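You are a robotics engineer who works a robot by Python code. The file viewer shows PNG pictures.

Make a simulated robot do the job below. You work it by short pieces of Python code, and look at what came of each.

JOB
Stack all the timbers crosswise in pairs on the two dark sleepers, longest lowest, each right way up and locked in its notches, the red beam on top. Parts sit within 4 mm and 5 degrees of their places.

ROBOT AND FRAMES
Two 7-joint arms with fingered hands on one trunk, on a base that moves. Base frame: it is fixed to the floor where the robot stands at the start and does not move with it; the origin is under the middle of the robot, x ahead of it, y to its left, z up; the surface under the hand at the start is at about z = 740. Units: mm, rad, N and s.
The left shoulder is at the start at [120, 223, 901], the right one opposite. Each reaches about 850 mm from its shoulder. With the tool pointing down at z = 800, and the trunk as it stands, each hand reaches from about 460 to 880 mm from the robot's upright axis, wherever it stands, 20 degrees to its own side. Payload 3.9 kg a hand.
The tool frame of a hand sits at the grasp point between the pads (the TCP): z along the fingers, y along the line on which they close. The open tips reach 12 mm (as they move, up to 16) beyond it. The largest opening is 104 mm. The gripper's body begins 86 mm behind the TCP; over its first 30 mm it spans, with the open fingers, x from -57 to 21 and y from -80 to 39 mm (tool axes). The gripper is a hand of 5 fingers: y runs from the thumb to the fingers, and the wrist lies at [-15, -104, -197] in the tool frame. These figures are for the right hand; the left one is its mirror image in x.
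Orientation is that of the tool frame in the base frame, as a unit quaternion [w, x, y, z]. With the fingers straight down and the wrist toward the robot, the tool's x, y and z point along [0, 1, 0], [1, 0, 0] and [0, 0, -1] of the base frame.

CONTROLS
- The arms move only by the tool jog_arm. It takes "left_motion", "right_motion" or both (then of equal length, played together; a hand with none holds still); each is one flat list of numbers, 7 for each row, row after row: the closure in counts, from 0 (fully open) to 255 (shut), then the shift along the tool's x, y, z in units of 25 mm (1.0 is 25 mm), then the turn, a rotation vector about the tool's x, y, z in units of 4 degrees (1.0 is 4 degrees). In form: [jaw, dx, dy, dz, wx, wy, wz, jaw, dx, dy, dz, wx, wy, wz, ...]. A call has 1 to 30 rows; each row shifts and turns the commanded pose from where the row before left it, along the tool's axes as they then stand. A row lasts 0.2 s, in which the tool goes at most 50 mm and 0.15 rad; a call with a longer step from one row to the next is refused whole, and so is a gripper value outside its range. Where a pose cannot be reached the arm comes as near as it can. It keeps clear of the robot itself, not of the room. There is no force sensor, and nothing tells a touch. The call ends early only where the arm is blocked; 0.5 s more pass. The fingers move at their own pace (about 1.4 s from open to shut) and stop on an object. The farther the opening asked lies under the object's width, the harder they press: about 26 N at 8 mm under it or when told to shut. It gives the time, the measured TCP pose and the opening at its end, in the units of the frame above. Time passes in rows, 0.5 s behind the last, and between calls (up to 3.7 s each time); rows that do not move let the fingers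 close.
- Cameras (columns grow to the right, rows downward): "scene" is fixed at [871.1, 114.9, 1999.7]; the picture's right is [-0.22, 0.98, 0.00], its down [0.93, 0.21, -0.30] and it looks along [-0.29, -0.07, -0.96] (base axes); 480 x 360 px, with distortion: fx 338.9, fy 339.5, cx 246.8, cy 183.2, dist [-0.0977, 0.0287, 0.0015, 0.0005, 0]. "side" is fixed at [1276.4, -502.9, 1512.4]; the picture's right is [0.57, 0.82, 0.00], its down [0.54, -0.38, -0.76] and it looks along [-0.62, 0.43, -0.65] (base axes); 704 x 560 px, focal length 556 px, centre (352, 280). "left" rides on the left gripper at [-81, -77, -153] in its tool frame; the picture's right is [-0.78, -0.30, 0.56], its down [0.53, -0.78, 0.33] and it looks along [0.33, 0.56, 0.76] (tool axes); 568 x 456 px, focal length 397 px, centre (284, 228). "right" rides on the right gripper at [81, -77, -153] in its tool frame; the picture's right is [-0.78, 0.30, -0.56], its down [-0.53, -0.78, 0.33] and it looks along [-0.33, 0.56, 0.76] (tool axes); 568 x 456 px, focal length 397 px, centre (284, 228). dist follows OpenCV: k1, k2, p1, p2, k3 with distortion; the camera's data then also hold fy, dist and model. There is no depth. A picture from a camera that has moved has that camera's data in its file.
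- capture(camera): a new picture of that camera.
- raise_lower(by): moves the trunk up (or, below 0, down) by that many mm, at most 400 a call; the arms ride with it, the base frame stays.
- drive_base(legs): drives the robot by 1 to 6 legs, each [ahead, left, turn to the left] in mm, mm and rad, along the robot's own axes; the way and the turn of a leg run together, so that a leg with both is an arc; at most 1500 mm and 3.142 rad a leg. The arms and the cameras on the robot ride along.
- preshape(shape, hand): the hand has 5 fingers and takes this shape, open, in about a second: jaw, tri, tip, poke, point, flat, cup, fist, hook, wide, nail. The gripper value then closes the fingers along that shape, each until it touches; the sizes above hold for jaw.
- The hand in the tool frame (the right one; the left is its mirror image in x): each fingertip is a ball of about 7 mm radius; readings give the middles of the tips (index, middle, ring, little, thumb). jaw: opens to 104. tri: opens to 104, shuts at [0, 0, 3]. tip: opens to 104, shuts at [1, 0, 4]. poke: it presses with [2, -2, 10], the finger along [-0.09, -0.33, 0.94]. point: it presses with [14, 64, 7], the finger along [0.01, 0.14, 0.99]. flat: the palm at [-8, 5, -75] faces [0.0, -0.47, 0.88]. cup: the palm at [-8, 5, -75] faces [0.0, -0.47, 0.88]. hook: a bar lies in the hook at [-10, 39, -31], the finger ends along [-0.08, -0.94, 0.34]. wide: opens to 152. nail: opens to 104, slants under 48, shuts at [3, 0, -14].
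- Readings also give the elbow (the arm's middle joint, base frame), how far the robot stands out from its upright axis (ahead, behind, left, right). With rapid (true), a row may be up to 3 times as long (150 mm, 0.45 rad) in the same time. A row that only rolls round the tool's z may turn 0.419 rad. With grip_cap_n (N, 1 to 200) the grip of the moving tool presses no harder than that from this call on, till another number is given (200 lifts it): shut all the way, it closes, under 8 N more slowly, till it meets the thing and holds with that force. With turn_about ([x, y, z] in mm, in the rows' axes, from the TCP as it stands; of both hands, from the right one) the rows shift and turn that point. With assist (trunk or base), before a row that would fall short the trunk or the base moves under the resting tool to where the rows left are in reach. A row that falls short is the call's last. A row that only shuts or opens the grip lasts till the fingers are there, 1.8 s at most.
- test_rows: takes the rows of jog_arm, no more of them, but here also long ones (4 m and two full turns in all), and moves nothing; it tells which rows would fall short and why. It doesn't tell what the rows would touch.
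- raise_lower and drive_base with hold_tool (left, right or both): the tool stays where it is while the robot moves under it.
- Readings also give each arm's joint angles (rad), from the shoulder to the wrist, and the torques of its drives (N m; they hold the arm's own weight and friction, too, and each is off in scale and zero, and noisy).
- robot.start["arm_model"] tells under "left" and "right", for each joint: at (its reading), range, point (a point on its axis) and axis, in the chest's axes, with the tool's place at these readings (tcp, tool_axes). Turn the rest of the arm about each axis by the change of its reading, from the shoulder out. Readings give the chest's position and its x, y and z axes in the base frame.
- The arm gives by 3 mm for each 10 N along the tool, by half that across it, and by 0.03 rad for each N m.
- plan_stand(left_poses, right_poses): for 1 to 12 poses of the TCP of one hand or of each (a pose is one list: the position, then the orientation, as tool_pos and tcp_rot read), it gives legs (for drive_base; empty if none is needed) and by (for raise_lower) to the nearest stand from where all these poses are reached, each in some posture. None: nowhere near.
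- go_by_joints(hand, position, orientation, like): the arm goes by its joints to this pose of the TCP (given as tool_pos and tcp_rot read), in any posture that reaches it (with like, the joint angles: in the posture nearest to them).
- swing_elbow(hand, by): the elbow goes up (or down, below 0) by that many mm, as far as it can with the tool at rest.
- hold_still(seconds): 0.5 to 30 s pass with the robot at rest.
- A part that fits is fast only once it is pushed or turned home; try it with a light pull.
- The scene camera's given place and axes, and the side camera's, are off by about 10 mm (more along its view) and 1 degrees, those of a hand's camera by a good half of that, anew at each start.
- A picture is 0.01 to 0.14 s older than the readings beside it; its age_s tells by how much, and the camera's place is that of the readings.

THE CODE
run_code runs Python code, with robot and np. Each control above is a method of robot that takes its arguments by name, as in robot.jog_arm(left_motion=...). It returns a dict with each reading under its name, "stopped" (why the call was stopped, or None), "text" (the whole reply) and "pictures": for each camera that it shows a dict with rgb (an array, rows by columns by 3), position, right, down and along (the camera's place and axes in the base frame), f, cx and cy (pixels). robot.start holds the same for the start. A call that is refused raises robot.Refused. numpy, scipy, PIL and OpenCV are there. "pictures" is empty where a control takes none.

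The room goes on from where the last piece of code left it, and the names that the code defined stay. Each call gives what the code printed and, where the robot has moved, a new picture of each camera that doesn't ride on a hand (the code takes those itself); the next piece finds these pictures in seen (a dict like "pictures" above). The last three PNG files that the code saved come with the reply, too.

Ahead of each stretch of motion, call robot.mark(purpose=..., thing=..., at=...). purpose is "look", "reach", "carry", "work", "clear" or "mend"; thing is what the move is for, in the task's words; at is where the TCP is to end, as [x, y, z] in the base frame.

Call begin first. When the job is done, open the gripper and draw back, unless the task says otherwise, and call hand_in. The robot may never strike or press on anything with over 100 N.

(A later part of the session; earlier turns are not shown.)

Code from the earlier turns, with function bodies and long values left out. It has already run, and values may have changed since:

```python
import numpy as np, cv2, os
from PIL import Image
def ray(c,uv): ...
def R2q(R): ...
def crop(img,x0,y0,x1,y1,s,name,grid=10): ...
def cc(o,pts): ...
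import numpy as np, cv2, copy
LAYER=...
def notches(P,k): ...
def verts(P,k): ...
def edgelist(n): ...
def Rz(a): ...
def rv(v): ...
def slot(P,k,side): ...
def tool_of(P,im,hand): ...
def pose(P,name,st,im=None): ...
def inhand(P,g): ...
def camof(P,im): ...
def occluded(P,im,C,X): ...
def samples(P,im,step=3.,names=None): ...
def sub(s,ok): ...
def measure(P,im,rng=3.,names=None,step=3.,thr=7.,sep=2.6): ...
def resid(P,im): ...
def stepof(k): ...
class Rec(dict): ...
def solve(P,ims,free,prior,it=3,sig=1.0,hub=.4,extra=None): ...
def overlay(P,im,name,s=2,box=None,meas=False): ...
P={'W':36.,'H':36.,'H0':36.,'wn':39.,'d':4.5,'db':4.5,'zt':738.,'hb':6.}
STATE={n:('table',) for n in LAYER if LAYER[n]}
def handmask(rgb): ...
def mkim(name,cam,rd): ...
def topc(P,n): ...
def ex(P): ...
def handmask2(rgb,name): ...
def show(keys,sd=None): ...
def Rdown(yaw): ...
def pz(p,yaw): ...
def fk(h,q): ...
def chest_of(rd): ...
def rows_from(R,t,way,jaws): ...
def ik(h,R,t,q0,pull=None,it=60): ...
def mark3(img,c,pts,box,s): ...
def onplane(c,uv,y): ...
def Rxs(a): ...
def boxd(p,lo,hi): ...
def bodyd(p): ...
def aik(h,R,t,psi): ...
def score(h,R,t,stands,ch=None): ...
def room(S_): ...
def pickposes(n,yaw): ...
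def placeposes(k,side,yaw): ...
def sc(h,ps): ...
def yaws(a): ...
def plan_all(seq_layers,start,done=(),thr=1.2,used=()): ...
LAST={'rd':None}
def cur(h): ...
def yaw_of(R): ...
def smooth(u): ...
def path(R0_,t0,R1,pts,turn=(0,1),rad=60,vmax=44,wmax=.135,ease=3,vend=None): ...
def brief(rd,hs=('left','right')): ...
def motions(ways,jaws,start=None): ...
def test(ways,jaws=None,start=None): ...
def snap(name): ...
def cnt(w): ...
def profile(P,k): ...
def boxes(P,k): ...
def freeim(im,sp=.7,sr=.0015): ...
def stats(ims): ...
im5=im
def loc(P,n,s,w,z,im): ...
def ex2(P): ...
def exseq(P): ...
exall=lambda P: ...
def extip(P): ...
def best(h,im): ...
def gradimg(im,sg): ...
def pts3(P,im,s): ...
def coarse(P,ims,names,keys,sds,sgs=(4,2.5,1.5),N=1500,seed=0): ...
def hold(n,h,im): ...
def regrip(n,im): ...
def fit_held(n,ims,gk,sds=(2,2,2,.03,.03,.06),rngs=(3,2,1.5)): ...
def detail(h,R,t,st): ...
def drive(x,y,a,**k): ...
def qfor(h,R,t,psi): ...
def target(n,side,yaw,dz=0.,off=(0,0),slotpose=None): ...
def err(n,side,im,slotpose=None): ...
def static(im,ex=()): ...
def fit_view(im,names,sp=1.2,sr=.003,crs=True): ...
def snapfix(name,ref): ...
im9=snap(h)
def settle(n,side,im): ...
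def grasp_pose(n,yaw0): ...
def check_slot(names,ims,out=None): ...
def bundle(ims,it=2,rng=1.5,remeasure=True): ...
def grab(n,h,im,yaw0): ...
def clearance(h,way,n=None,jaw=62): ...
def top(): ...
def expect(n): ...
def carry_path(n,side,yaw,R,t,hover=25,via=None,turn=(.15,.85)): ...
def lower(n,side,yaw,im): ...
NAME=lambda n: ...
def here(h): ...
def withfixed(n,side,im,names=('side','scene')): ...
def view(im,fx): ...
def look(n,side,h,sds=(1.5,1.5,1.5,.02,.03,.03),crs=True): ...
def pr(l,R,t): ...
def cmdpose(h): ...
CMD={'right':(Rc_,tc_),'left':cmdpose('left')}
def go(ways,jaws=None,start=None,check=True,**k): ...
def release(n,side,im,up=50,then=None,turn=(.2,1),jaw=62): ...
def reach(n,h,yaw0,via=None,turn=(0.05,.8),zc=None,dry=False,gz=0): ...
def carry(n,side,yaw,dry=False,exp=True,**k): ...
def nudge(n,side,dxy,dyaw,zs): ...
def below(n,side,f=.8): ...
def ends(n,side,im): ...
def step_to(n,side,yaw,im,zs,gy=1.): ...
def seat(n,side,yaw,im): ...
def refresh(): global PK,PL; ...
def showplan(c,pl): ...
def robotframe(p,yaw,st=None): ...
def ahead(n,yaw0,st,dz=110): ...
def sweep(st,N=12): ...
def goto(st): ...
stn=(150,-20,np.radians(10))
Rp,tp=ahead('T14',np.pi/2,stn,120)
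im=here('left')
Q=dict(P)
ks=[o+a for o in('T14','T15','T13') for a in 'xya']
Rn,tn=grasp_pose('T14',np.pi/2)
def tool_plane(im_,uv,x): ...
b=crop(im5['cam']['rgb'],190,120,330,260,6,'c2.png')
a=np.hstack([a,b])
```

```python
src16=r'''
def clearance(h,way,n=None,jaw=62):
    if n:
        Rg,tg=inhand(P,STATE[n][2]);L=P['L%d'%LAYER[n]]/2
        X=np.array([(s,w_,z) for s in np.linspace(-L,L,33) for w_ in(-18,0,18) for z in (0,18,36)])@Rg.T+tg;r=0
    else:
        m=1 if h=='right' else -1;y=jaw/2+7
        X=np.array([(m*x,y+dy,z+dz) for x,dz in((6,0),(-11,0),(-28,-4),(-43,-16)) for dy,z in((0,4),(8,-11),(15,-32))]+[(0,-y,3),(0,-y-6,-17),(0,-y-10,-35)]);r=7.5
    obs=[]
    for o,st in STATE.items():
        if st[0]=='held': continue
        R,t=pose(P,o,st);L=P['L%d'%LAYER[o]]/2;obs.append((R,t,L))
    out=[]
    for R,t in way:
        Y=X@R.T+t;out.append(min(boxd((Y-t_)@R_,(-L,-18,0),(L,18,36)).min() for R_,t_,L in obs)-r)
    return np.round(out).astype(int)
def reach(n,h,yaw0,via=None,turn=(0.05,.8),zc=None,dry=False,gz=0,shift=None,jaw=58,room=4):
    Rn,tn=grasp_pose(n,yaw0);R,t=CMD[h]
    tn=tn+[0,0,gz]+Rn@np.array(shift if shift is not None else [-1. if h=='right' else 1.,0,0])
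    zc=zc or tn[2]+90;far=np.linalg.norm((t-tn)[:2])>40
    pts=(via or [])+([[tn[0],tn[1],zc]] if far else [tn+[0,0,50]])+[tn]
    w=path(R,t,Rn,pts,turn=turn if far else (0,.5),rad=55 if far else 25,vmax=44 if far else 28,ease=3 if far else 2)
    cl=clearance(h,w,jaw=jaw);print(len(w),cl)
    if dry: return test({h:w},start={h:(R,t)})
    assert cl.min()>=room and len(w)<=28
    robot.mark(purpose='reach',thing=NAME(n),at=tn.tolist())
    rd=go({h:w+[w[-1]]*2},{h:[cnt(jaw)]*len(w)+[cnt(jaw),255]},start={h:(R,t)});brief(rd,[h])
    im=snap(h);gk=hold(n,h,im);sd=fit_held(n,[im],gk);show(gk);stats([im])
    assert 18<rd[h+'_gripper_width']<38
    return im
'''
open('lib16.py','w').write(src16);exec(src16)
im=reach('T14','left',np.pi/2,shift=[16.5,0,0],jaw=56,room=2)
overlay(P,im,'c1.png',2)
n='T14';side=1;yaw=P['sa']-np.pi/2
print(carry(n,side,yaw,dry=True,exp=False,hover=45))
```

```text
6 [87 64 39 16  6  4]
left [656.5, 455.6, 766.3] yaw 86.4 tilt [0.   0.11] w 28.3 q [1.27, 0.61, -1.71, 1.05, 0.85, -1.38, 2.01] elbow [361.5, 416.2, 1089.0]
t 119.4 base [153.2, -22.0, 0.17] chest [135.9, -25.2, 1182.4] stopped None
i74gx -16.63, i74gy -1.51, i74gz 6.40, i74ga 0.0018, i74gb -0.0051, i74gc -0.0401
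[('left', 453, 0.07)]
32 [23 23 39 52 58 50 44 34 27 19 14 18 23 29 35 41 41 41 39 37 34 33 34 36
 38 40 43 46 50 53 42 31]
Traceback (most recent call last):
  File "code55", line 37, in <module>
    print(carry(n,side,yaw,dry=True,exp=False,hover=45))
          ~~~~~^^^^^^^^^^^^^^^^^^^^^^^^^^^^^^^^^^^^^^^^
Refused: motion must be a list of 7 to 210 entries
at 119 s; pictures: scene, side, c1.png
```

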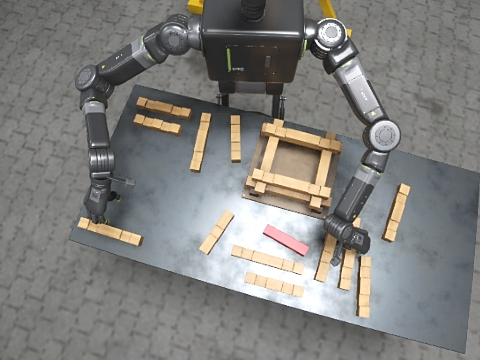

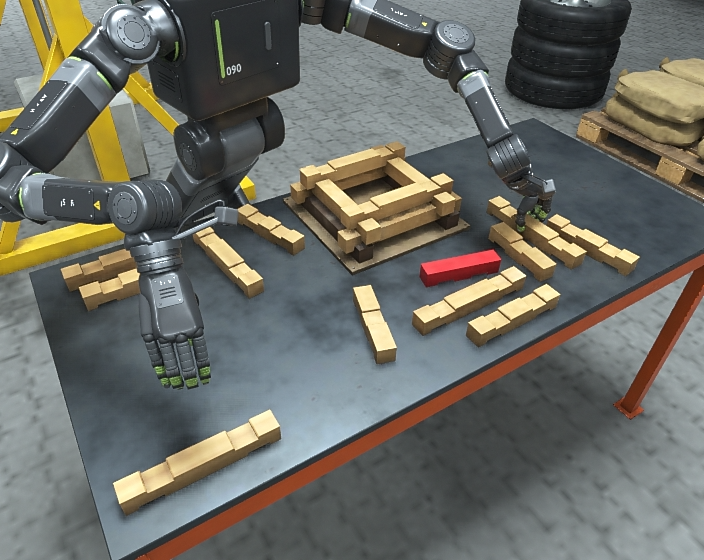

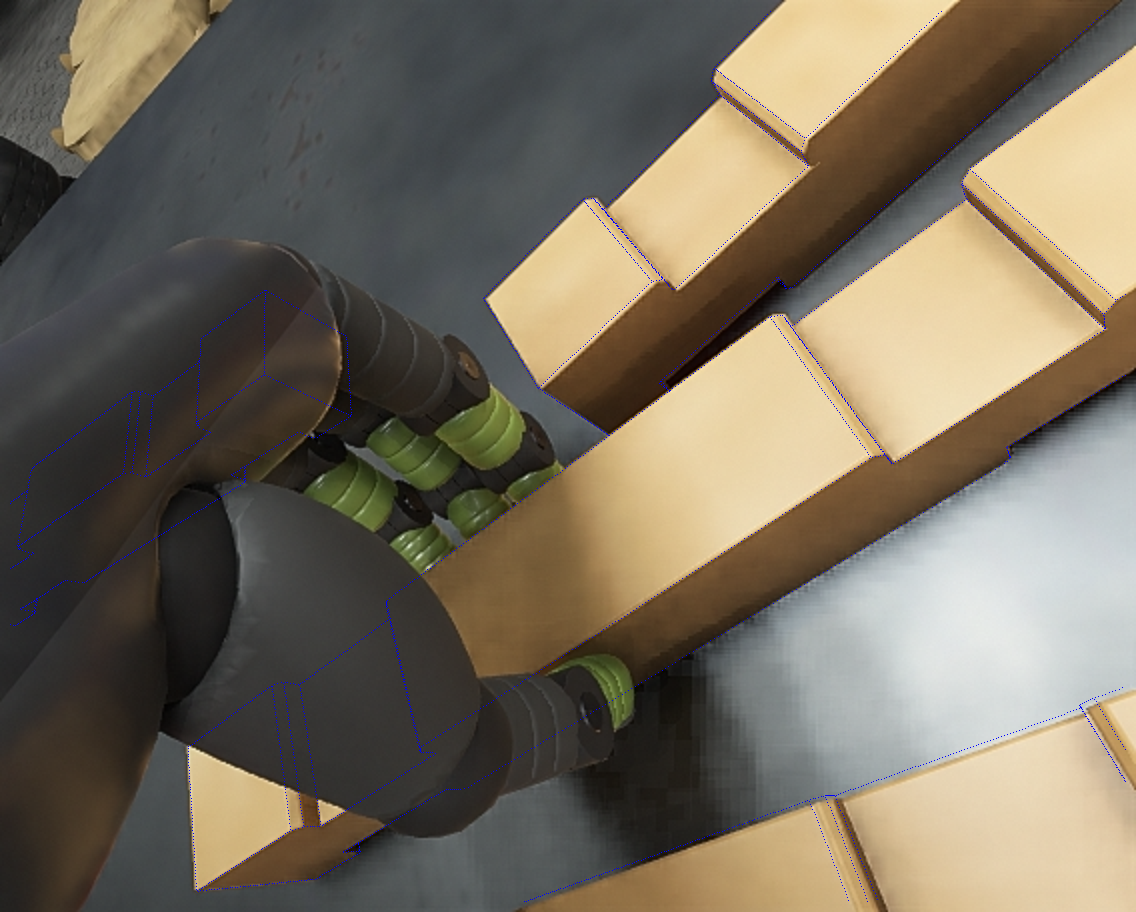

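```python
h='left';R,t=CMD[h]
w=path(R,t,Rdown(np.radians(0)),[t+[0,0,130],[570,390,935]],turn=(.3,1),rad=55,vmax=36,wmax=.13);print(len(w),clearance(h,w,n))
robot.mark(purpose='carry',thing=NAME(n),at=target(n,side,yaw)[1].tolist())
rd=go({h:w},start={h:(R,t)});brief(rd,[h])
im=snap(h);gk=regrip(n,im);sd=fit_held(n,[im],gk,(2,2,2,.03,.08,.03));show(gk);stats([im]);overlay(P,im,'c1.png',1)
```

```text
16 [ 23  23  37  58  70  80  90  98 104 110 108  95  83  76  70  67]
left [569.4, 390.9, 936.6] yaw -0.2 tilt [0. 0.] w 23.7 q [1.57, 1.29, -1.69, 1.93, 1.14, -0.88, 0.63] elbow [187.2, 524.2, 1175.3]
t 123.7 base [153.2, -22.0, 0.17] chest [133.5, -24.3, 1182.4] stopped None
i75gx -16.23, i75gy -1.42, i75gz 7.32, i75ga -0.0005, i75gb 0.0208, i75gc -0.0402
[('left', 461, 0.12)]
at 124 s; pictures: scene, side, c1.png
```

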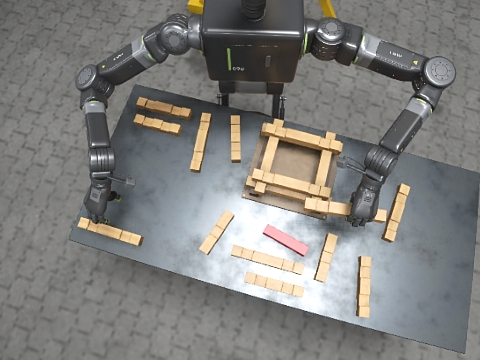

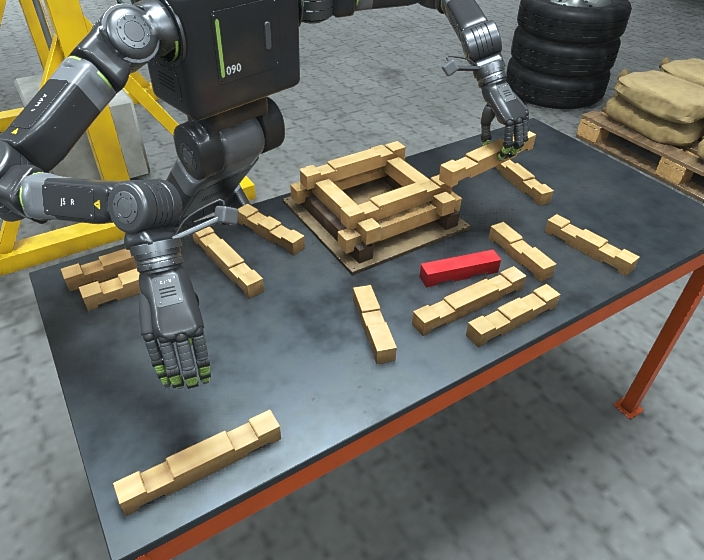

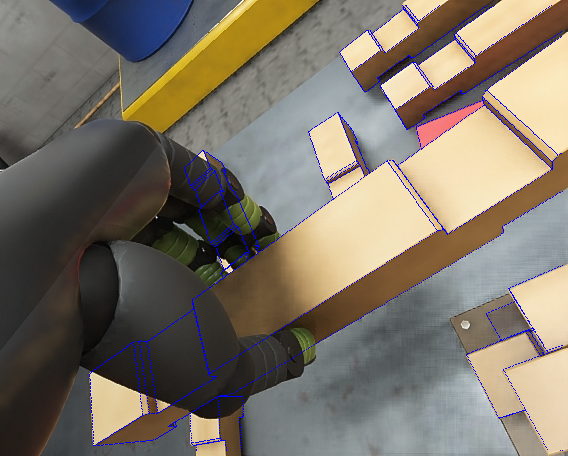

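```python
im,fx,e=carry(n,side,yaw,exp=False,turn=(0,.8));view(im,fx)
```

```text
18 [62 55 50 49 49 48 48 48 48 47 47 46 45 44 43 38 22 11]
left [415.8, 282.9, 893.2] yaw -95.7 tilt [-1.14  0.17] w 24.1 q [1.48, 1.29, -1.73, 2.01, 2.07, -1.12, -1.32] elbow [186.6, 524.3, 1164.3]
t 127.7 base [153.2, -22.0, 0.17] chest [133.3, -24.4, 1182.4] stopped None
i76gx -15.85, i76gy -2.03, i76gz 7.44, i76ga 0.0039, i76gb 0.0283, i76gc -0.0158
i76l_x 0.45, i76l_y -0.02, i76l_z -0.03, i76l_a -0.0010, i76l_b 0.0025, i76l_c -0.0002
ERR T14 [0.2, 0.77, 26.51, 0.36, -0.52, -1.35]
[('left', 1619, 0.13), ('side', 308, 0.2), ('scene', 105, 0.07)]
ERR2 T14 [0.08, 0.87, 26.34, 0.34, -0.52, -1.28] sd [0.13 0.06 0.14]
T3 -0.6 -0.5 -0.18  T9 0.5 -0.4 -0.14  T8 -0.4 -0.5 0.28  T17 -0.5 -0.4 0.15
at 128 s; pictures: scene, side, c1.png
```

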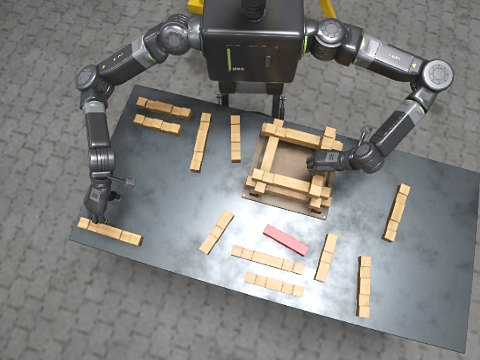

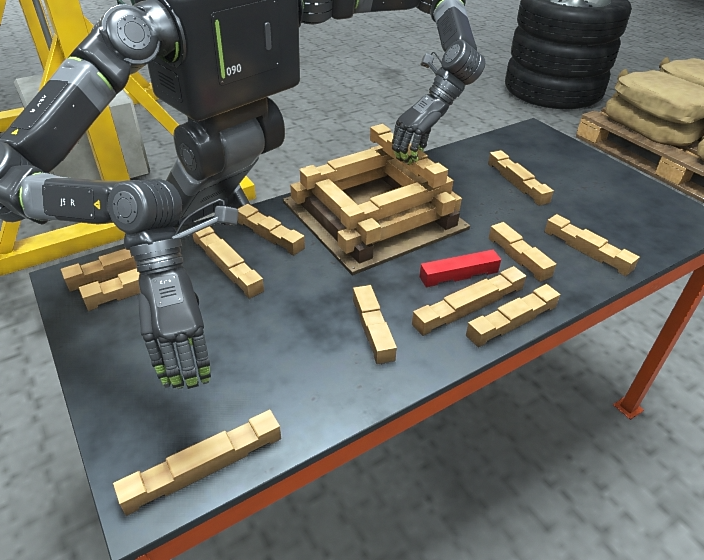

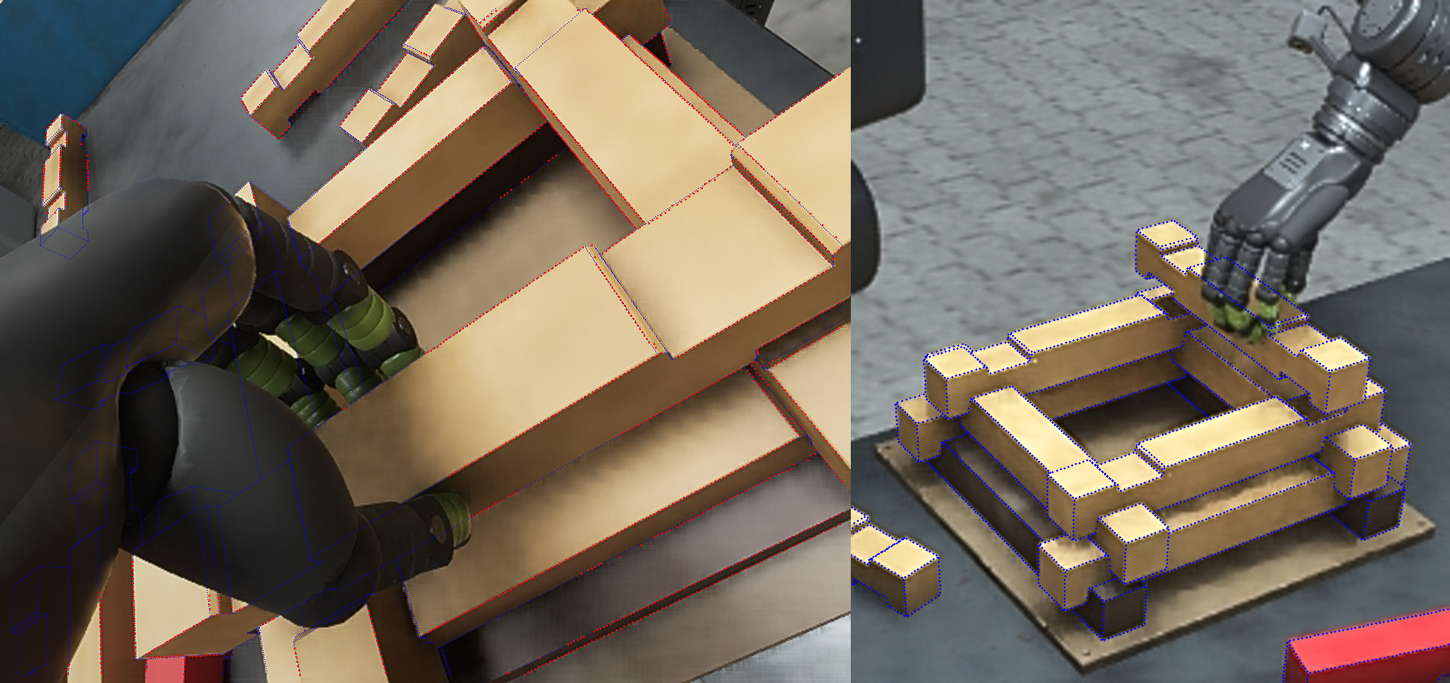

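```python
im,fx,e=seat(n,side,yaw,im);view(im,fx)
```

```text
left [416.2, 280.2, 875.8] yaw -94.8 tilt [-1.49  0.06] w 24.1 q [1.44, 1.28, -1.74, 2.0, 2.05, -1.08, -1.33] elbow [187.9, 524.5, 1160.4]
t 129.0 base [153.2, -22.0, 0.17] chest [133.2, -24.5, 1182.4] stopped None
i79gx -16.11, i79gy -1.82, i79gz 7.93, i79ga 0.0062, i79gb 0.0343, i79gc -0.0209
i79l_x -0.25, i79l_y 0.97, i79l_z 0.74, i79l_a -0.0001, i79l_b 0.0015, i79l_c 0.0005
ERR T14 [-0.4, -0.55, 9.25, 0.32, -0.3, 0.02]
[('left', 1742, 0.16), ('side', 272, 0.2), ('scene', 119, 0.09)]
ERR2 T14 [-0.41, -0.51, 9.29, 0.31, -0.23, 0.0] sd [0.12 0.05 0.14]
T3 -0.6 -0.5 -0.20  T9 0.3 -0.4 -0.08  T8 -0.4 -0.4 0.28  T17 -0.5 -0.4 0.15
fit-cmd [-0.42 -0.15 -0.89] [ 0.19  0.01 -0.28]
ENDS along -0.53 side 0.02 -0.11 up 8.92 9.66
left [416.3, 281.3, 866.3] yaw -94.9 tilt [-1.97 -0.49] w 23.4 q [1.42, 1.26, -1.75, 1.97, 2.06, -1.07, -1.36] elbow [195.2, 525.0, 1157.2]
t 130.5 base [153.2, -22.0, 0.17] chest [132.9, -24.5, 1182.4] stopped None
i82gx -16.07, i82gy -1.91, i82gz 7.49, i82ga 0.0087, i82gb 0.0318, i82gc -0.0271
i82l_x 0.34, i82l_y -0.01, i82l_z 0.07, i82l_a -0.0016, i82l_b 0.0004, i82l_c 0.0013
ERR T14 [0.3, -0.57, 0.27, -0.15, 0.11, 0.25]
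[('left', 1668, 0.15), ('side', 276, 0.2), ('scene', 115, 0.09)]
ERR2 T14 [0.25, -0.62, 0.14, -0.14, 0.04, 0.3] sd [0.11 0.05 0.14]
T3 -0.6 -0.5 -0.12  T9 0.3 -0.4 -0.06  T8 -0.3 -0.5 0.29  T17 -0.7 -0.4 0.15
fit-cmd [ 0.21 -0.22  0.92] [-0.3   0.08 -0.14]
ENDS along 0.13 side -0.43 0.19 up 0.21 0.07
at 131 s; pictures: scene, side, c1.png
```

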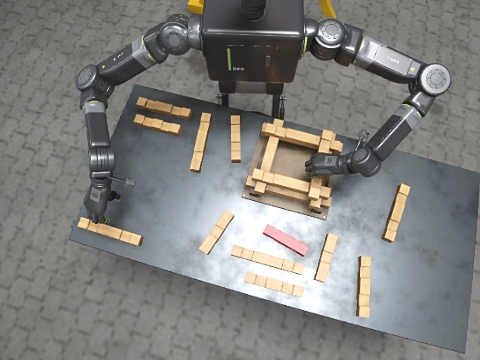

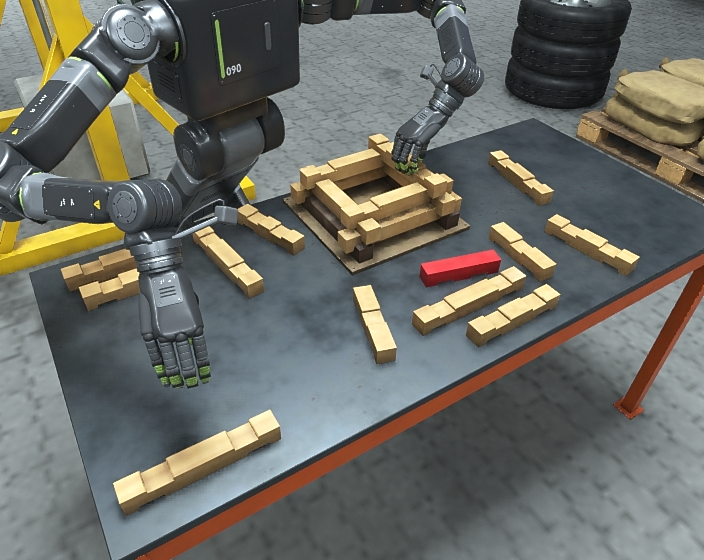

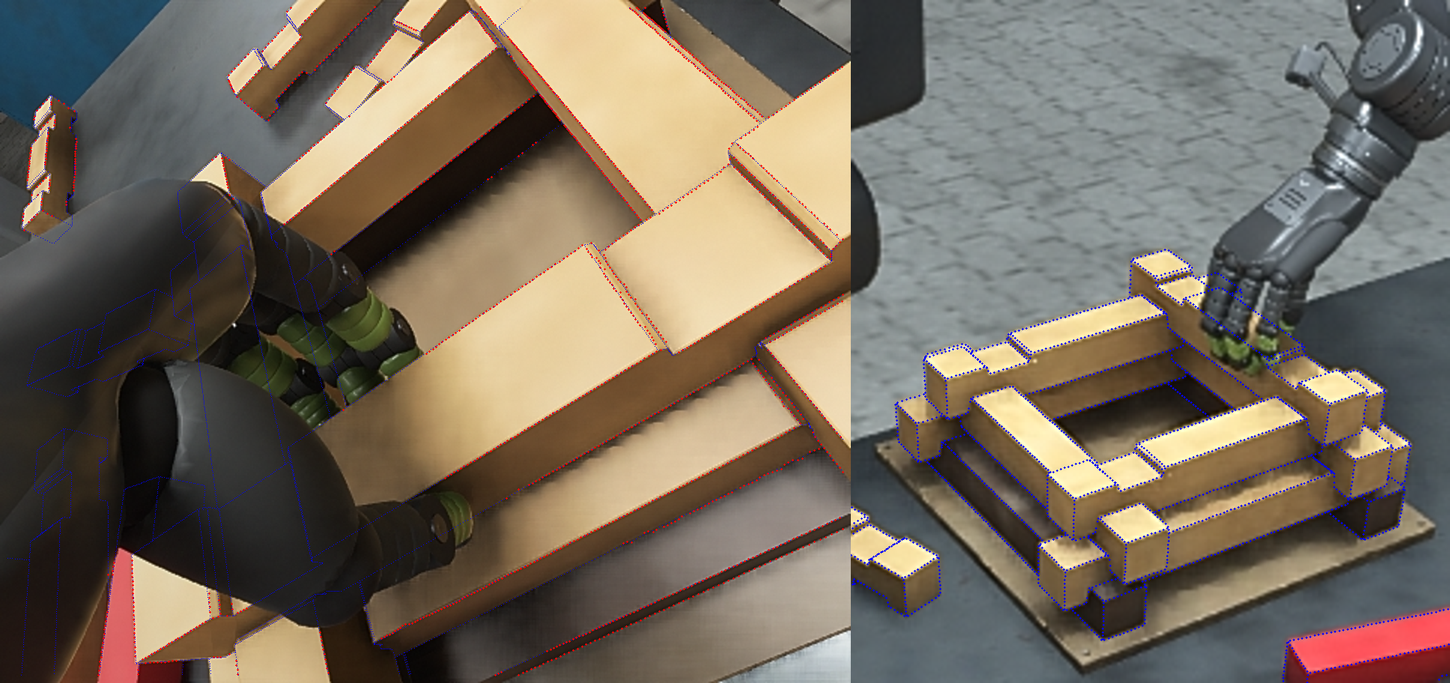

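```python
release('T14',1,im)
im=reach('T11','left',0,via=[[560,235,935]],zc=880,turn=(.0,.7))
overlay(P,im,'c1.png',1)
```

```text
clear [10 20 31]
left [416.8, 280.0, 915.6] yaw -94.8 tilt [-1.97 -0.49] w 64.3 q [1.49, 1.3, -1.67, 2.02, 2.1, -1.17, -1.28] elbow [183.5, 524.5, 1167.7]
t 132.8 base [153.2, -22.0, 0.17] chest [133.1, -24.6, 1182.4] stopped None
18 [ 31  32  35  39  41  42  43  47  57  71  90 113 107  90  56  21  10   7]
left [757.3, 169.2, 765.6] yaw -4.0 tilt [0.25 0.07] w 26.2 q [1.32, 0.32, -1.82, 1.08, 0.92, -0.66, 0.93] elbow [417.4, 335.1, 1089.9]
t 139.5 base [153.2, -22.0, 0.17] chest [134.2, -26.2, 1182.0] stopped None
i85gx -0.64, i85gy -0.56, i85gz 5.70, i85ga -0.0053, i85gb -0.0040, i85gc -0.1004
[('left', 509, 0.11)]
at 139 s; pictures: scene, side, c1.png
```

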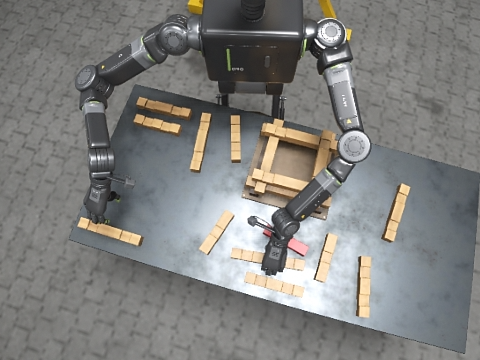

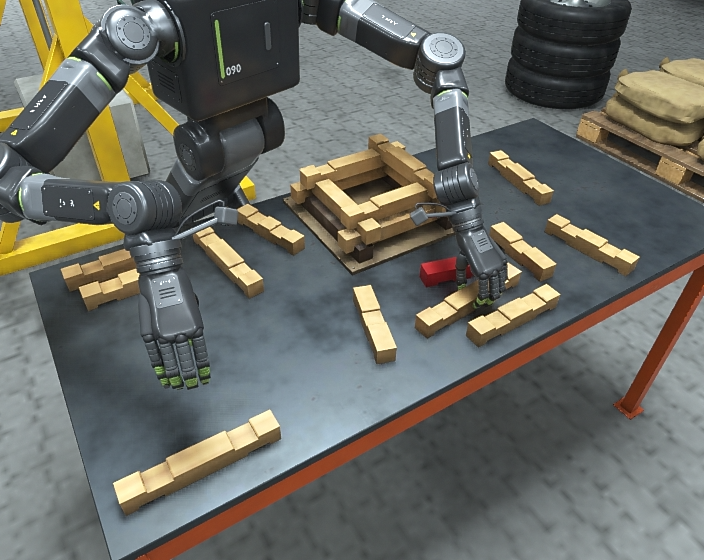

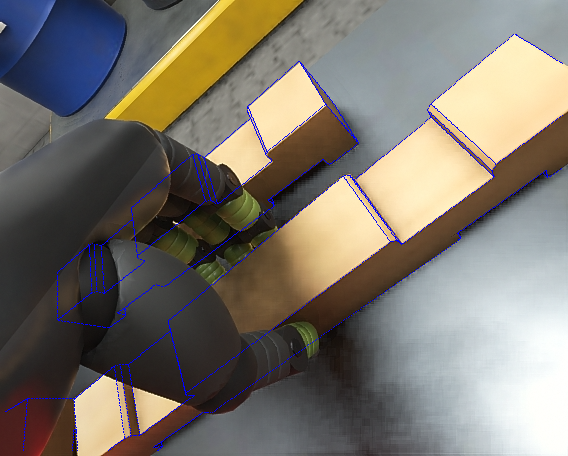

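```python
def lift(n,side,yaw,z,to=None,Rn=None,turn=(.4,1)):
    h=STATE[n][1];R,t=CMD[h]
    pts=[[t[0],t[1],z]] if to is None else [[t[0],t[1],min(z,t[2]+120)],[to[0],to[1],z]]
    w=path(R,t,R if Rn is None else Rn,pts,turn=turn,vmax=38,wmax=.12,ease=2.5,rad=55);cl=clearance(h,w,n);print(len(w),cl);assert cl.min()>5
    robot.mark(purpose='carry',thing=NAME(n),at=target(n,side,yaw)[1].tolist())
    rd=go({h:w},start={h:(R,t)})
def rehold(n):
    h=STATE[n][1];im=snap(h);gk=regrip(n,im);sd=fit_held(n,[im],gk,(2,2,2,.03,.05,.05));show(gk);stats([im]);return im
n='T11';side=-1;yaw=P['sa']-np.pi/2
lift(n,side,yaw,940)
goto((50,-100,np.radians(20)))
im=rehold(n)
im,fx,e=carry(n,side,yaw,exp=False,turn=(0,.8));view(im,fx)
```

```text
7 [ 17  17  38  71 104 129 139]
sweep {'right': np.int64(116), 'left': np.int64(54), 'waist': 42, 'maxx': 153}
left [612.8, 191.6, 939.3] yaw 6.3 tilt [-0.09  0.24] w 25.5 q [1.63, 0.43, -1.76, 1.33, 1.16, -0.92, 0.85] elbow [237.6, 330.6, 1185.8]
right [672.6, -349.2, 903.6] yaw -4.1 tilt [-0.33 -0.15] w 63.2 q [0.54, 1.1, -0.44, 1.76, 0.72, -1.31, 0.82] elbow [331.4, -539.5, 1054.6]
t 143.2 base [48.3, -96.5, 0.355] chest [33.8, -108.3, 1182.2] stopped None
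i86gx 0.30, i86gy -0.71, i86gz 5.79, i86ga -0.0029, i86gb -0.0348, i86gc -0.0389
[('left', 425, 0.1)]
19 [55 51 50 47 46 46 47 48 51 56 59 59 59 59 59 57 44 22 11]
left [388.0, 114.9, 892.8] yaw -96.0 tilt [ 1.82 -0.32] w 25.3 q [1.4, 0.72, -1.57, 1.74, 1.97, -1.12, -1.18] elbow [160.6, 392.6, 1128.7]
t 147.4 base [48.4, -96.4, 0.355] chest [31.9, -108.0, 1183.0] stopped None
i87gx -0.17, i87gy -0.82, i87gz 5.85, i87ga -0.0041, i87gb -0.0496, i87gc -0.0490
i87l_x 0.04, i87l_y -2.29, i87l_z 0.52, i87l_a -0.0020, i87l_b 0.0037, i87l_c -0.0002
ERR T11 [-0.12, -0.73, 26.99, -0.26, 1.06, 0.42]
[('left', 1120, 0.14), ('side', 302, 0.22), ('scene', 118, 0.1)]
ERR2 T11 [-0.37, -0.7, 27.23, -0.21, 1.01, 0.47] sd [0.21 0.17 0.22]
T3 -0.6 -0.6 -0.12  T9 0.3 -0.4 -0.16  T8 -0.3 -0.5 0.31  T17 -0.8 -0.1 0.16  T14 0.3 -0.8 0.30
at 147 s; pictures: scene, side, c1.png
```

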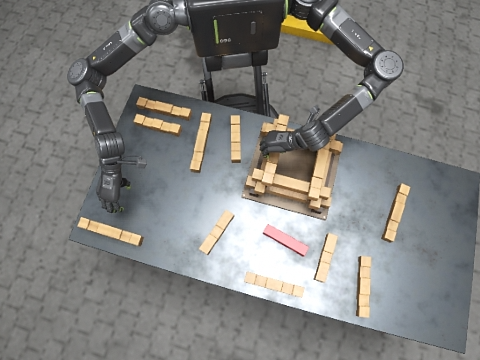

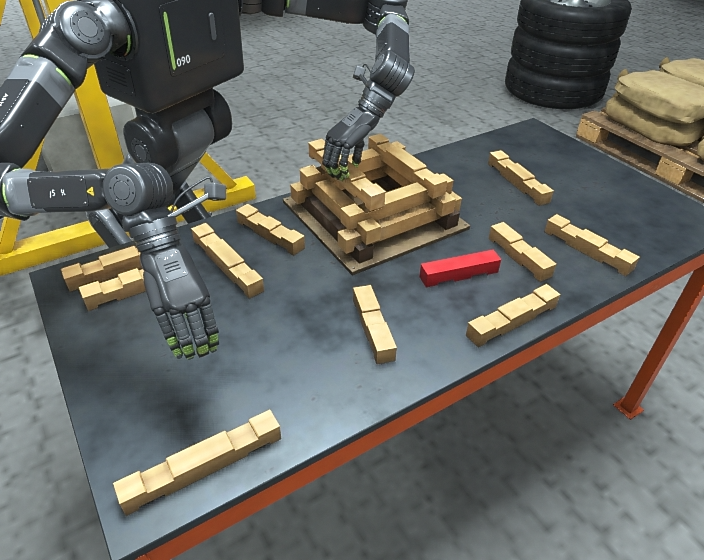

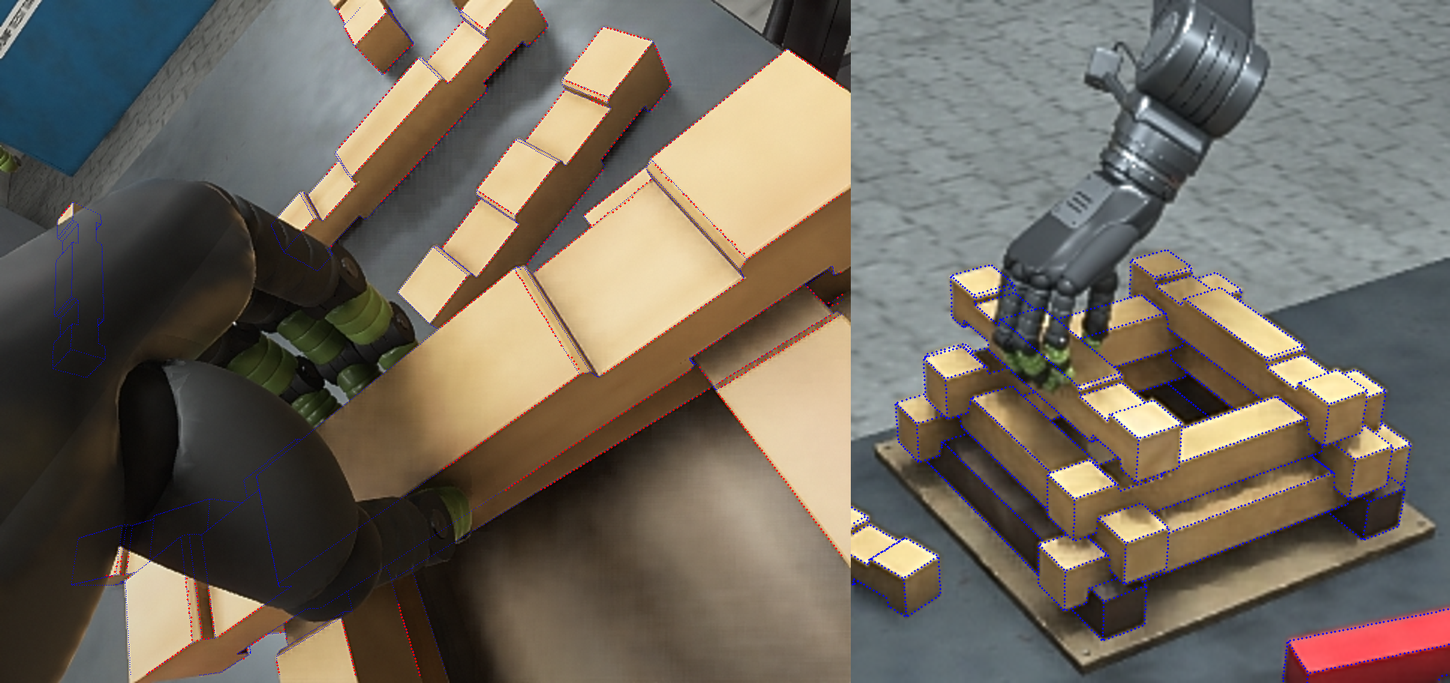

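```python
im,fx,e=seat(n,side,yaw,im);view(im,fx)
```

```text
left [388.9, 117.9, 873.6] yaw -96.4 tilt [2.87 0.07] w 24.9 q [1.36, 0.72, -1.58, 1.73, 1.94, -1.09, -1.21] elbow [157.2, 388.9, 1119.7]
t 148.7 base [48.4, -96.4, 0.355] chest [31.9, -108.0, 1182.9] stopped None
i90gx -0.45, i90gy -0.82, i90gz 6.04, i90ga -0.0092, i90gb -0.0440, i90gc -0.0611
i90l_x 0.19, i90l_y 0.06, i90l_z 0.12, i90l_a 0.0011, i90l_b -0.0003, i90l_c 0.0010
ERR T11 [0.2, 0.68, 8.3, -0.18, -0.36, 0.64]
[('left', 1033, 0.16), ('side', 301, 0.21), ('scene', 120, 0.1)]
ERR2 T11 [0.08, 0.61, 8.17, -0.18, -0.52, 0.71] sd [0.19 0.17 0.2 ]
T3 -0.5 -0.6 -0.12  T9 0.3 -0.4 -0.17  T8 -0.3 -0.5 0.32  T17 -0.8 -0.2 0.12  T14 0.2 -0.9 0.30
fit-cmd [-0.13  1.12 -2.06] [ 0.14 -0.07 -0.17]
ENDS along -0.58 side 0.24 2.04 up 7.32 9.02
left [390.7, 115.8, 865.8] yaw -96.5 tilt [2.78 0.53] w 25.0 q [1.35, 0.7, -1.59, 1.72, 1.92, -1.09, -1.21] elbow [160.7, 388.6, 1114.4]
t 149.8 base [48.4, -96.4, 0.355] chest [31.7, -108.1, 1183.0] stopped None
i93gx -0.57, i93gy -0.92, i93gz 5.98, i93ga -0.0119, i93gb -0.0494, i93gc -0.0584
i93l_x -0.01, i93l_y 0.04, i93l_z 0.65, i93l_a -0.0002, i93l_b 0.0008, i93l_c 0.0003
ERR T11 [0.75, -0.29, 0.4, 0.17, 0.15, 0.41]
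[('left', 1051, 0.14), ('side', 286, 0.22), ('scene', 116, 0.12)]
ERR2 T11 [0.72, -0.31, 0.41, 0.19, 0.14, 0.41] sd [0.18 0.16 0.2 ]
T3 -0.5 -0.7 -0.13  T9 0.3 -0.4 -0.18  T8 -0.3 -0.6 0.33  T17 -0.8 -0.1 0.11  T14 0.3 -1.0 0.30
fit-cmd [ 0.13 -0.13  1.28] [ 0.3  -0.35  0.37]
ENDS along 0.05 side -0.14 0.62 up 0.63 0.19
at 150 s; pictures: scene, side, c1.png
```

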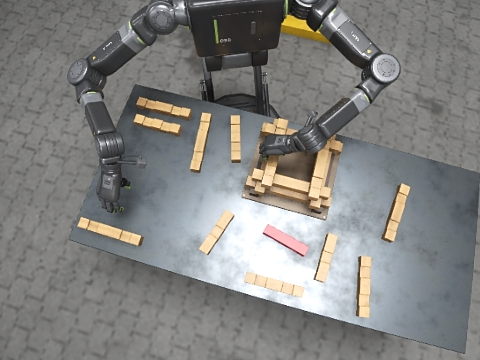

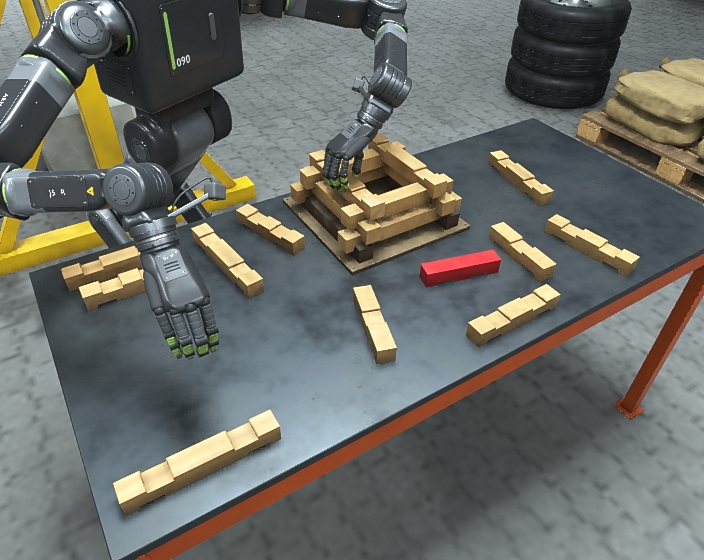

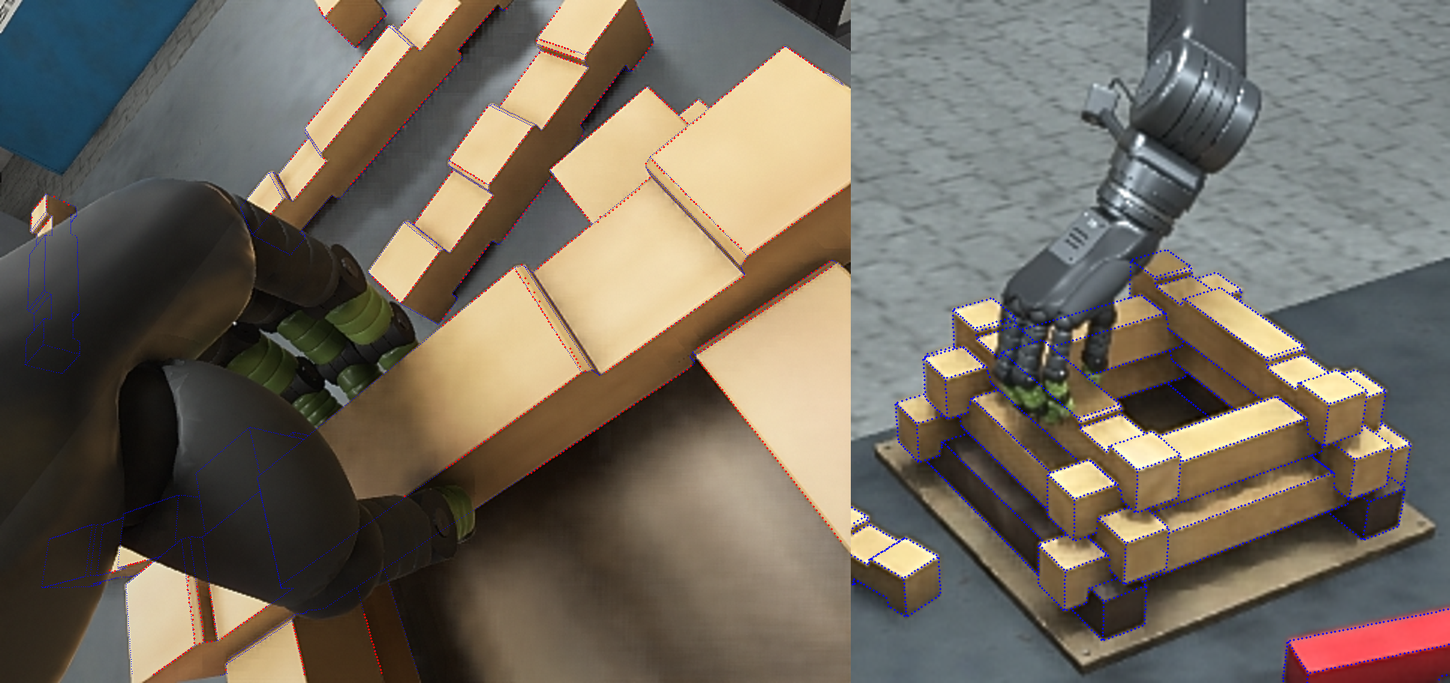

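```python
release('T11',-1,im)
ok=reach('T6','left',-np.pi/2,via=[[380,0,925]],zc=870,dry=True);print(ok)
st=np.array(LAST['rd']['robot x, y, heading'])
detail('left',*grasp_pose('T6',-np.pi/2),st)
for s_ in (1,-1):
    for h_ in('left','right'): detail(h_,*placeposes(5,s_,P['sa'])[0],st)
```

```text
clear [11 21 31]
left [390.2, 115.5, 913.2] yaw -96.5 tilt [2.67 0.54] w 61.7 q [1.43, 0.72, -1.55, 1.76, 1.97, -1.15, -1.15] elbow [160.6, 393.7, 1138.7]
t 152.1 base [48.4, -96.4, 0.355] chest [32.7, -108.3, 1183.5] stopped None
12 [ 28  30  38  65  98 113 100  84  52  20  10  10]
True
left [ 365. -177.  766.] d [485.] cl [27. 38. 46. 51. 51.]
[[ 0.73 -0.02 -1.29  1.52  1.01 -1.17 -0.58]
 [ 1.02  0.01 -1.62  1.52  1.24 -0.89 -0.42]
 [ 1.35 -0.07 -2.01  1.52  1.53 -0.53 -0.32]]
left [469. 196. 888.] d [403.] cl [ 98. 114. 124. 131. 131.]
[[ 0.7   0.52 -0.66  1.88  0.63 -1.44  0.37]
 [ 1.03  0.73 -1.13  1.88  0.8  -1.2   0.65]
 [ 1.58  0.77 -1.84  1.88  0.92 -0.87  0.98]]
right [469. 196. 888.] d [541.] cl [19. 29. 36. 41. 42.]
[[ 1.02 -0.27 -1.11  1.21  0.12 -1.83  1.45]
 [ 1.25 -0.2  -1.42  1.21  0.53 -1.75  1.7 ]
 [ 1.54 -0.21 -1.81  1.21  0.97 -1.54  1.93]]
left [320. 205. 888.] d [270.] cl [121. 140. 152. 156. 156.]
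[[ 0.24  0.7  -0.33  2.39  0.64 -1.54  0.37]
 [ 0.55  1.04 -0.77  2.39  0.72 -1.27  0.7 ]
 [ 1.59  1.15 -1.95  2.39  0.67 -0.95  1.12]]
right [320. 205. 888.] d [508.] cl [-2. 10. 19. 24. 25.]
[[ 0.91 -0.41 -1.31  1.4   0.11 -2.1   1.69]
 [ 1.2  -0.37 -1.54  1.4   0.58 -2.    2.  ]
 [ 1.54 -0.4  -1.82  1.4   1.05 -1.74  2.25]]
at 152 s; pictures: scene, side
```

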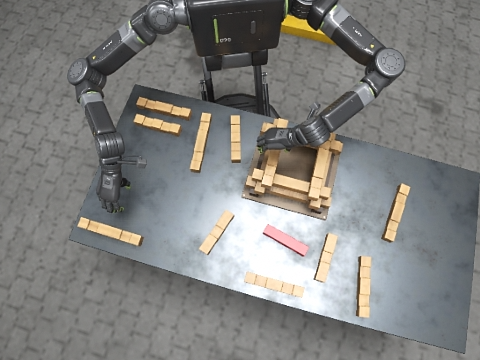

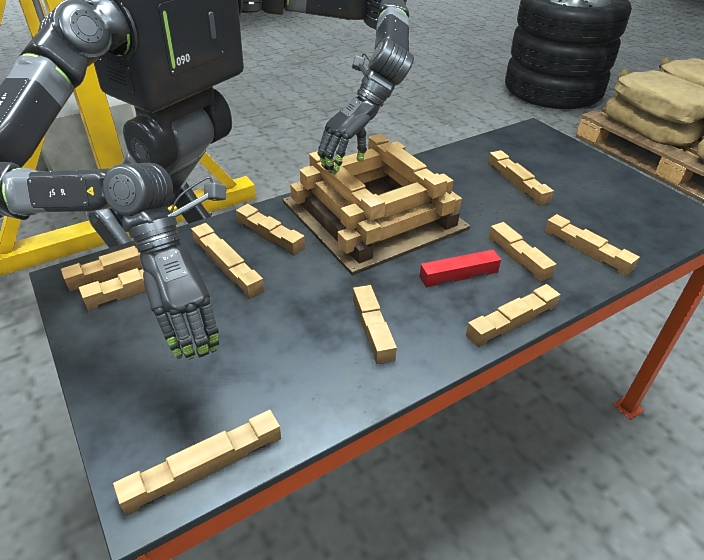

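```python
im=reach('T6','left',-np.pi/2,via=[[380,0,925]],zc=870)
n='T6';side=1;yaw=P['sa'];EXP=[.025,.042]
im,fx,e=carry(n,side,yaw,via=[[395,-90,945]],turn=(.25,.85));view(im,fx)
```

```text
12 [ 28  30  38  65  98 113 100  84  52  20  10  10]
left [367.0, -174.4, 766.8] yaw -87.3 tilt [-0.01  0.23] w 26.9 q [1.23, 0.01, -1.87, 1.55, 1.4, -0.66, -0.34] elbow [280.5, 203.3, 1056.9]
t 156.9 base [48.4, -96.4, 0.355] chest [31.7, -110.2, 1184.8] stopped None
i96gx -2.74, i96gy -1.18, i96gz 6.93, i96ga -0.0096, i96gb -0.0023, i96gc -0.0852
[('left', 385, 0.09)]
20 [ 46  46  62  98 120 124  97  77  64  49  41  41  41  41  41  41  41  37
  22  11]
left [473.8, 198.5, 914.2] yaw -6.3 tilt [-0.32  1.56] w 24.7 q [1.55, 0.81, -1.72, 1.9, 0.99, -0.93, 0.83] elbow [139.2, 406.1, 1164.4]
t 161.4 base [48.4, -96.4, 0.355] chest [33.8, -108.1, 1182.4] stopped None
i97gx -2.02, i97gy -1.82, i97gz 7.22, i97ga -0.0084, i97gb -0.0200, i97gc -0.0434
i97l_x 0.31, i97l_y -1.38, i97l_z -0.09, i97l_a -0.0011, i97l_b -0.0007, i97l_c -0.0002
ERR T6 [1.1, -1.9, 24.06, 0.01, -0.31, -0.16]
[('left', 1037, 0.17), ('side', 251, 0.22), ('scene', 107, 0.13)]
ERR2 T6 [1.16, -1.66, 24.45, 0.05, -0.32, -0.13] sd [0.17 0.2  0.2 ]
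T8 -0.2 -0.3 0.32  T17 -0.7 -0.5 0.12  T14 0.2 -0.6 0.35  T11 1.1 -0.5 0.61
at 161 s; pictures: scene, side, c1.png
```

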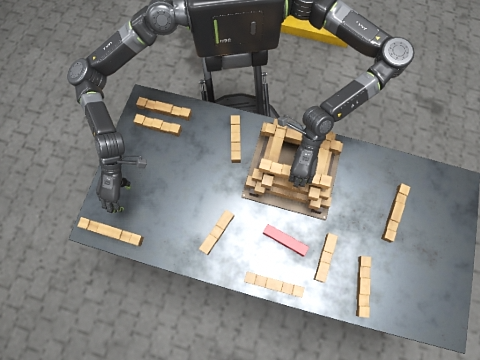

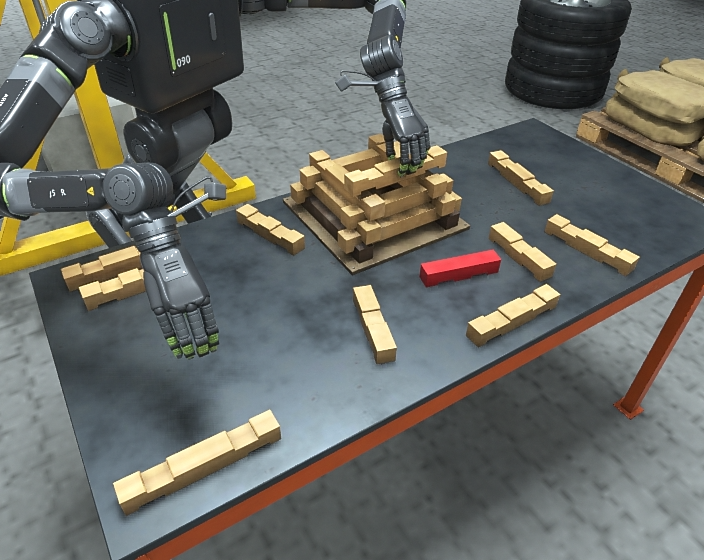

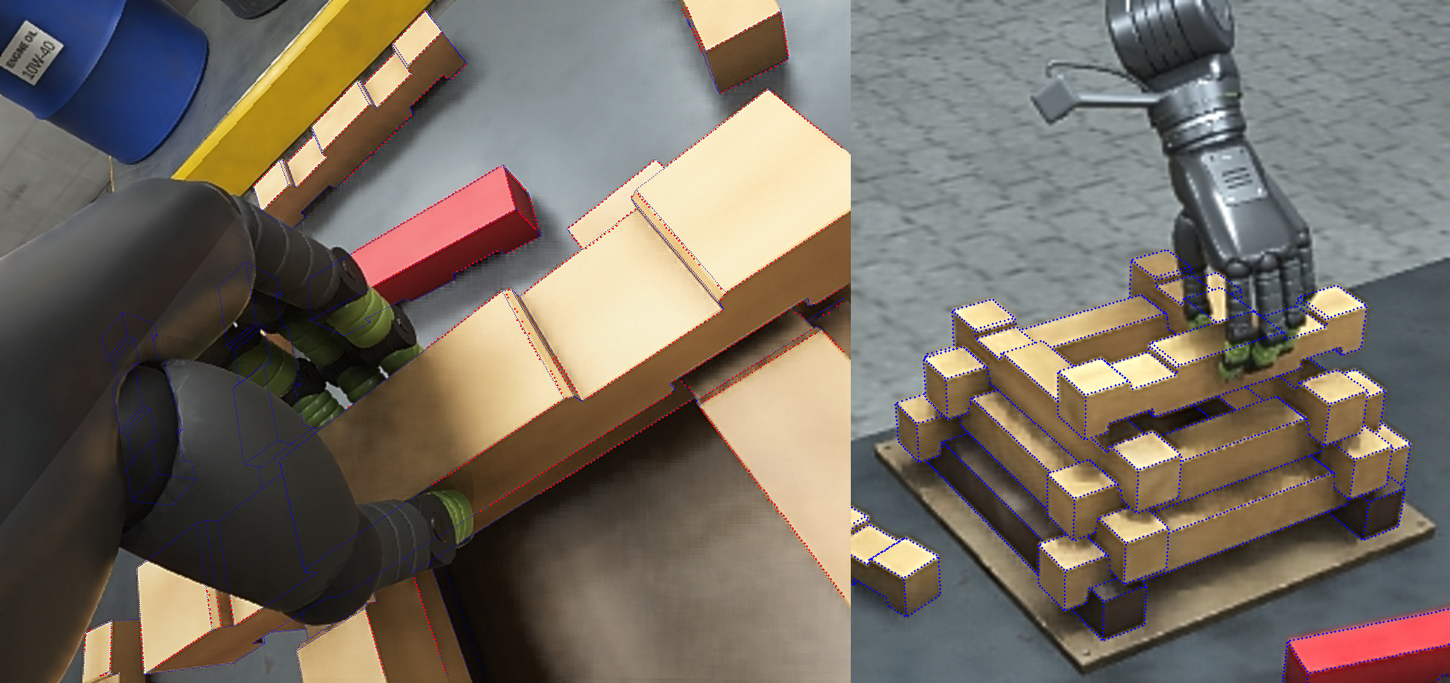

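```python
im,fx,e=seat(n,side,yaw,im);view(im,fx)
```

```text
left [470.9, 198.4, 899.8] yaw -5.8 tilt [-0.35  1.07] w 24.7 q [1.52, 0.81, -1.73, 1.9, 0.95, -0.92, 0.86] elbow [136.8, 409.5, 1155.9]
t 162.9 base [48.4, -96.4, 0.355] chest [33.8, -108.1, 1182.4] stopped None
i100gx -2.07, i100gy -1.83, i100gz 7.31, i100ga -0.0062, i100gb -0.0198, i100gc -0.0436
i100l_x 0.63, i100l_y -0.47, i100l_z 0.96, i100l_a -0.0003, i100l_b -0.0024, i100l_c 0.0009
ERR T6 [-0.27, 0.6, 11.22, 0.09, 0.09, 0.35]
[('left', 933, 0.15), ('side', 231, 0.22), ('scene', 111, 0.16)]
ERR2 T6 [-0.29, 0.36, 11.15, -0.04, 0.05, 0.34] sd [0.19 0.19 0.18]
T8 -0.2 -0.2 0.34  T17 -0.6 -0.7 0.14  T14 0.2 -0.6 0.36  T11 1.2 -0.6 0.59
fit-cmd [-0.99 -0.23  0.73] [-0.05 -0.01  0.11]
ENDS along -0.32 side 1.04 1.04 up 11.23 11.08
left [471.4, 197.8, 888.3] yaw -5.8 tilt [-0.19  1.06] w 25.2 q [1.49, 0.81, -1.73, 1.89, 0.92, -0.9, 0.86] elbow [137.4, 405.8, 1152.6]
t 164.1 base [48.4, -96.4, 0.355] chest [33.5, -108.1, 1182.4] stopped None
i103gx -1.76, i103gy -1.75, i103gz 7.12, i103ga -0.0087, i103gb -0.0221, i103gc -0.0573
i103l_x 1.17, i103l_y 0.61, i103l_z -0.09, i103l_a -0.0012, i103l_b -0.0009, i103l_c 0.0002
ERR T6 [0.04, 0.16, 0.09, -0.14, 0.27, 1.01]
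[('left', 941, 0.14), ('side', 251, 0.24), ('scene', 120, 0.17)]
ERR2 T6 [-0.03, 0.03, 0.11, -0.1, 0.2, 1.0] sd [0.17 0.18 0.18]
T8 -0.4 -0.2 0.39  T17 -0.6 -0.7 0.16  T14 -0.6 -0.6 0.37  T11 1.3 -0.6 0.56
fit-cmd [-0.65 -0.24  0.91] [-0.09 -0.1  -0.09]
ENDS along -0.01 side -0.19 0.88 up 0.40 -0.18
at 164 s; pictures: scene, side, c1.png
```

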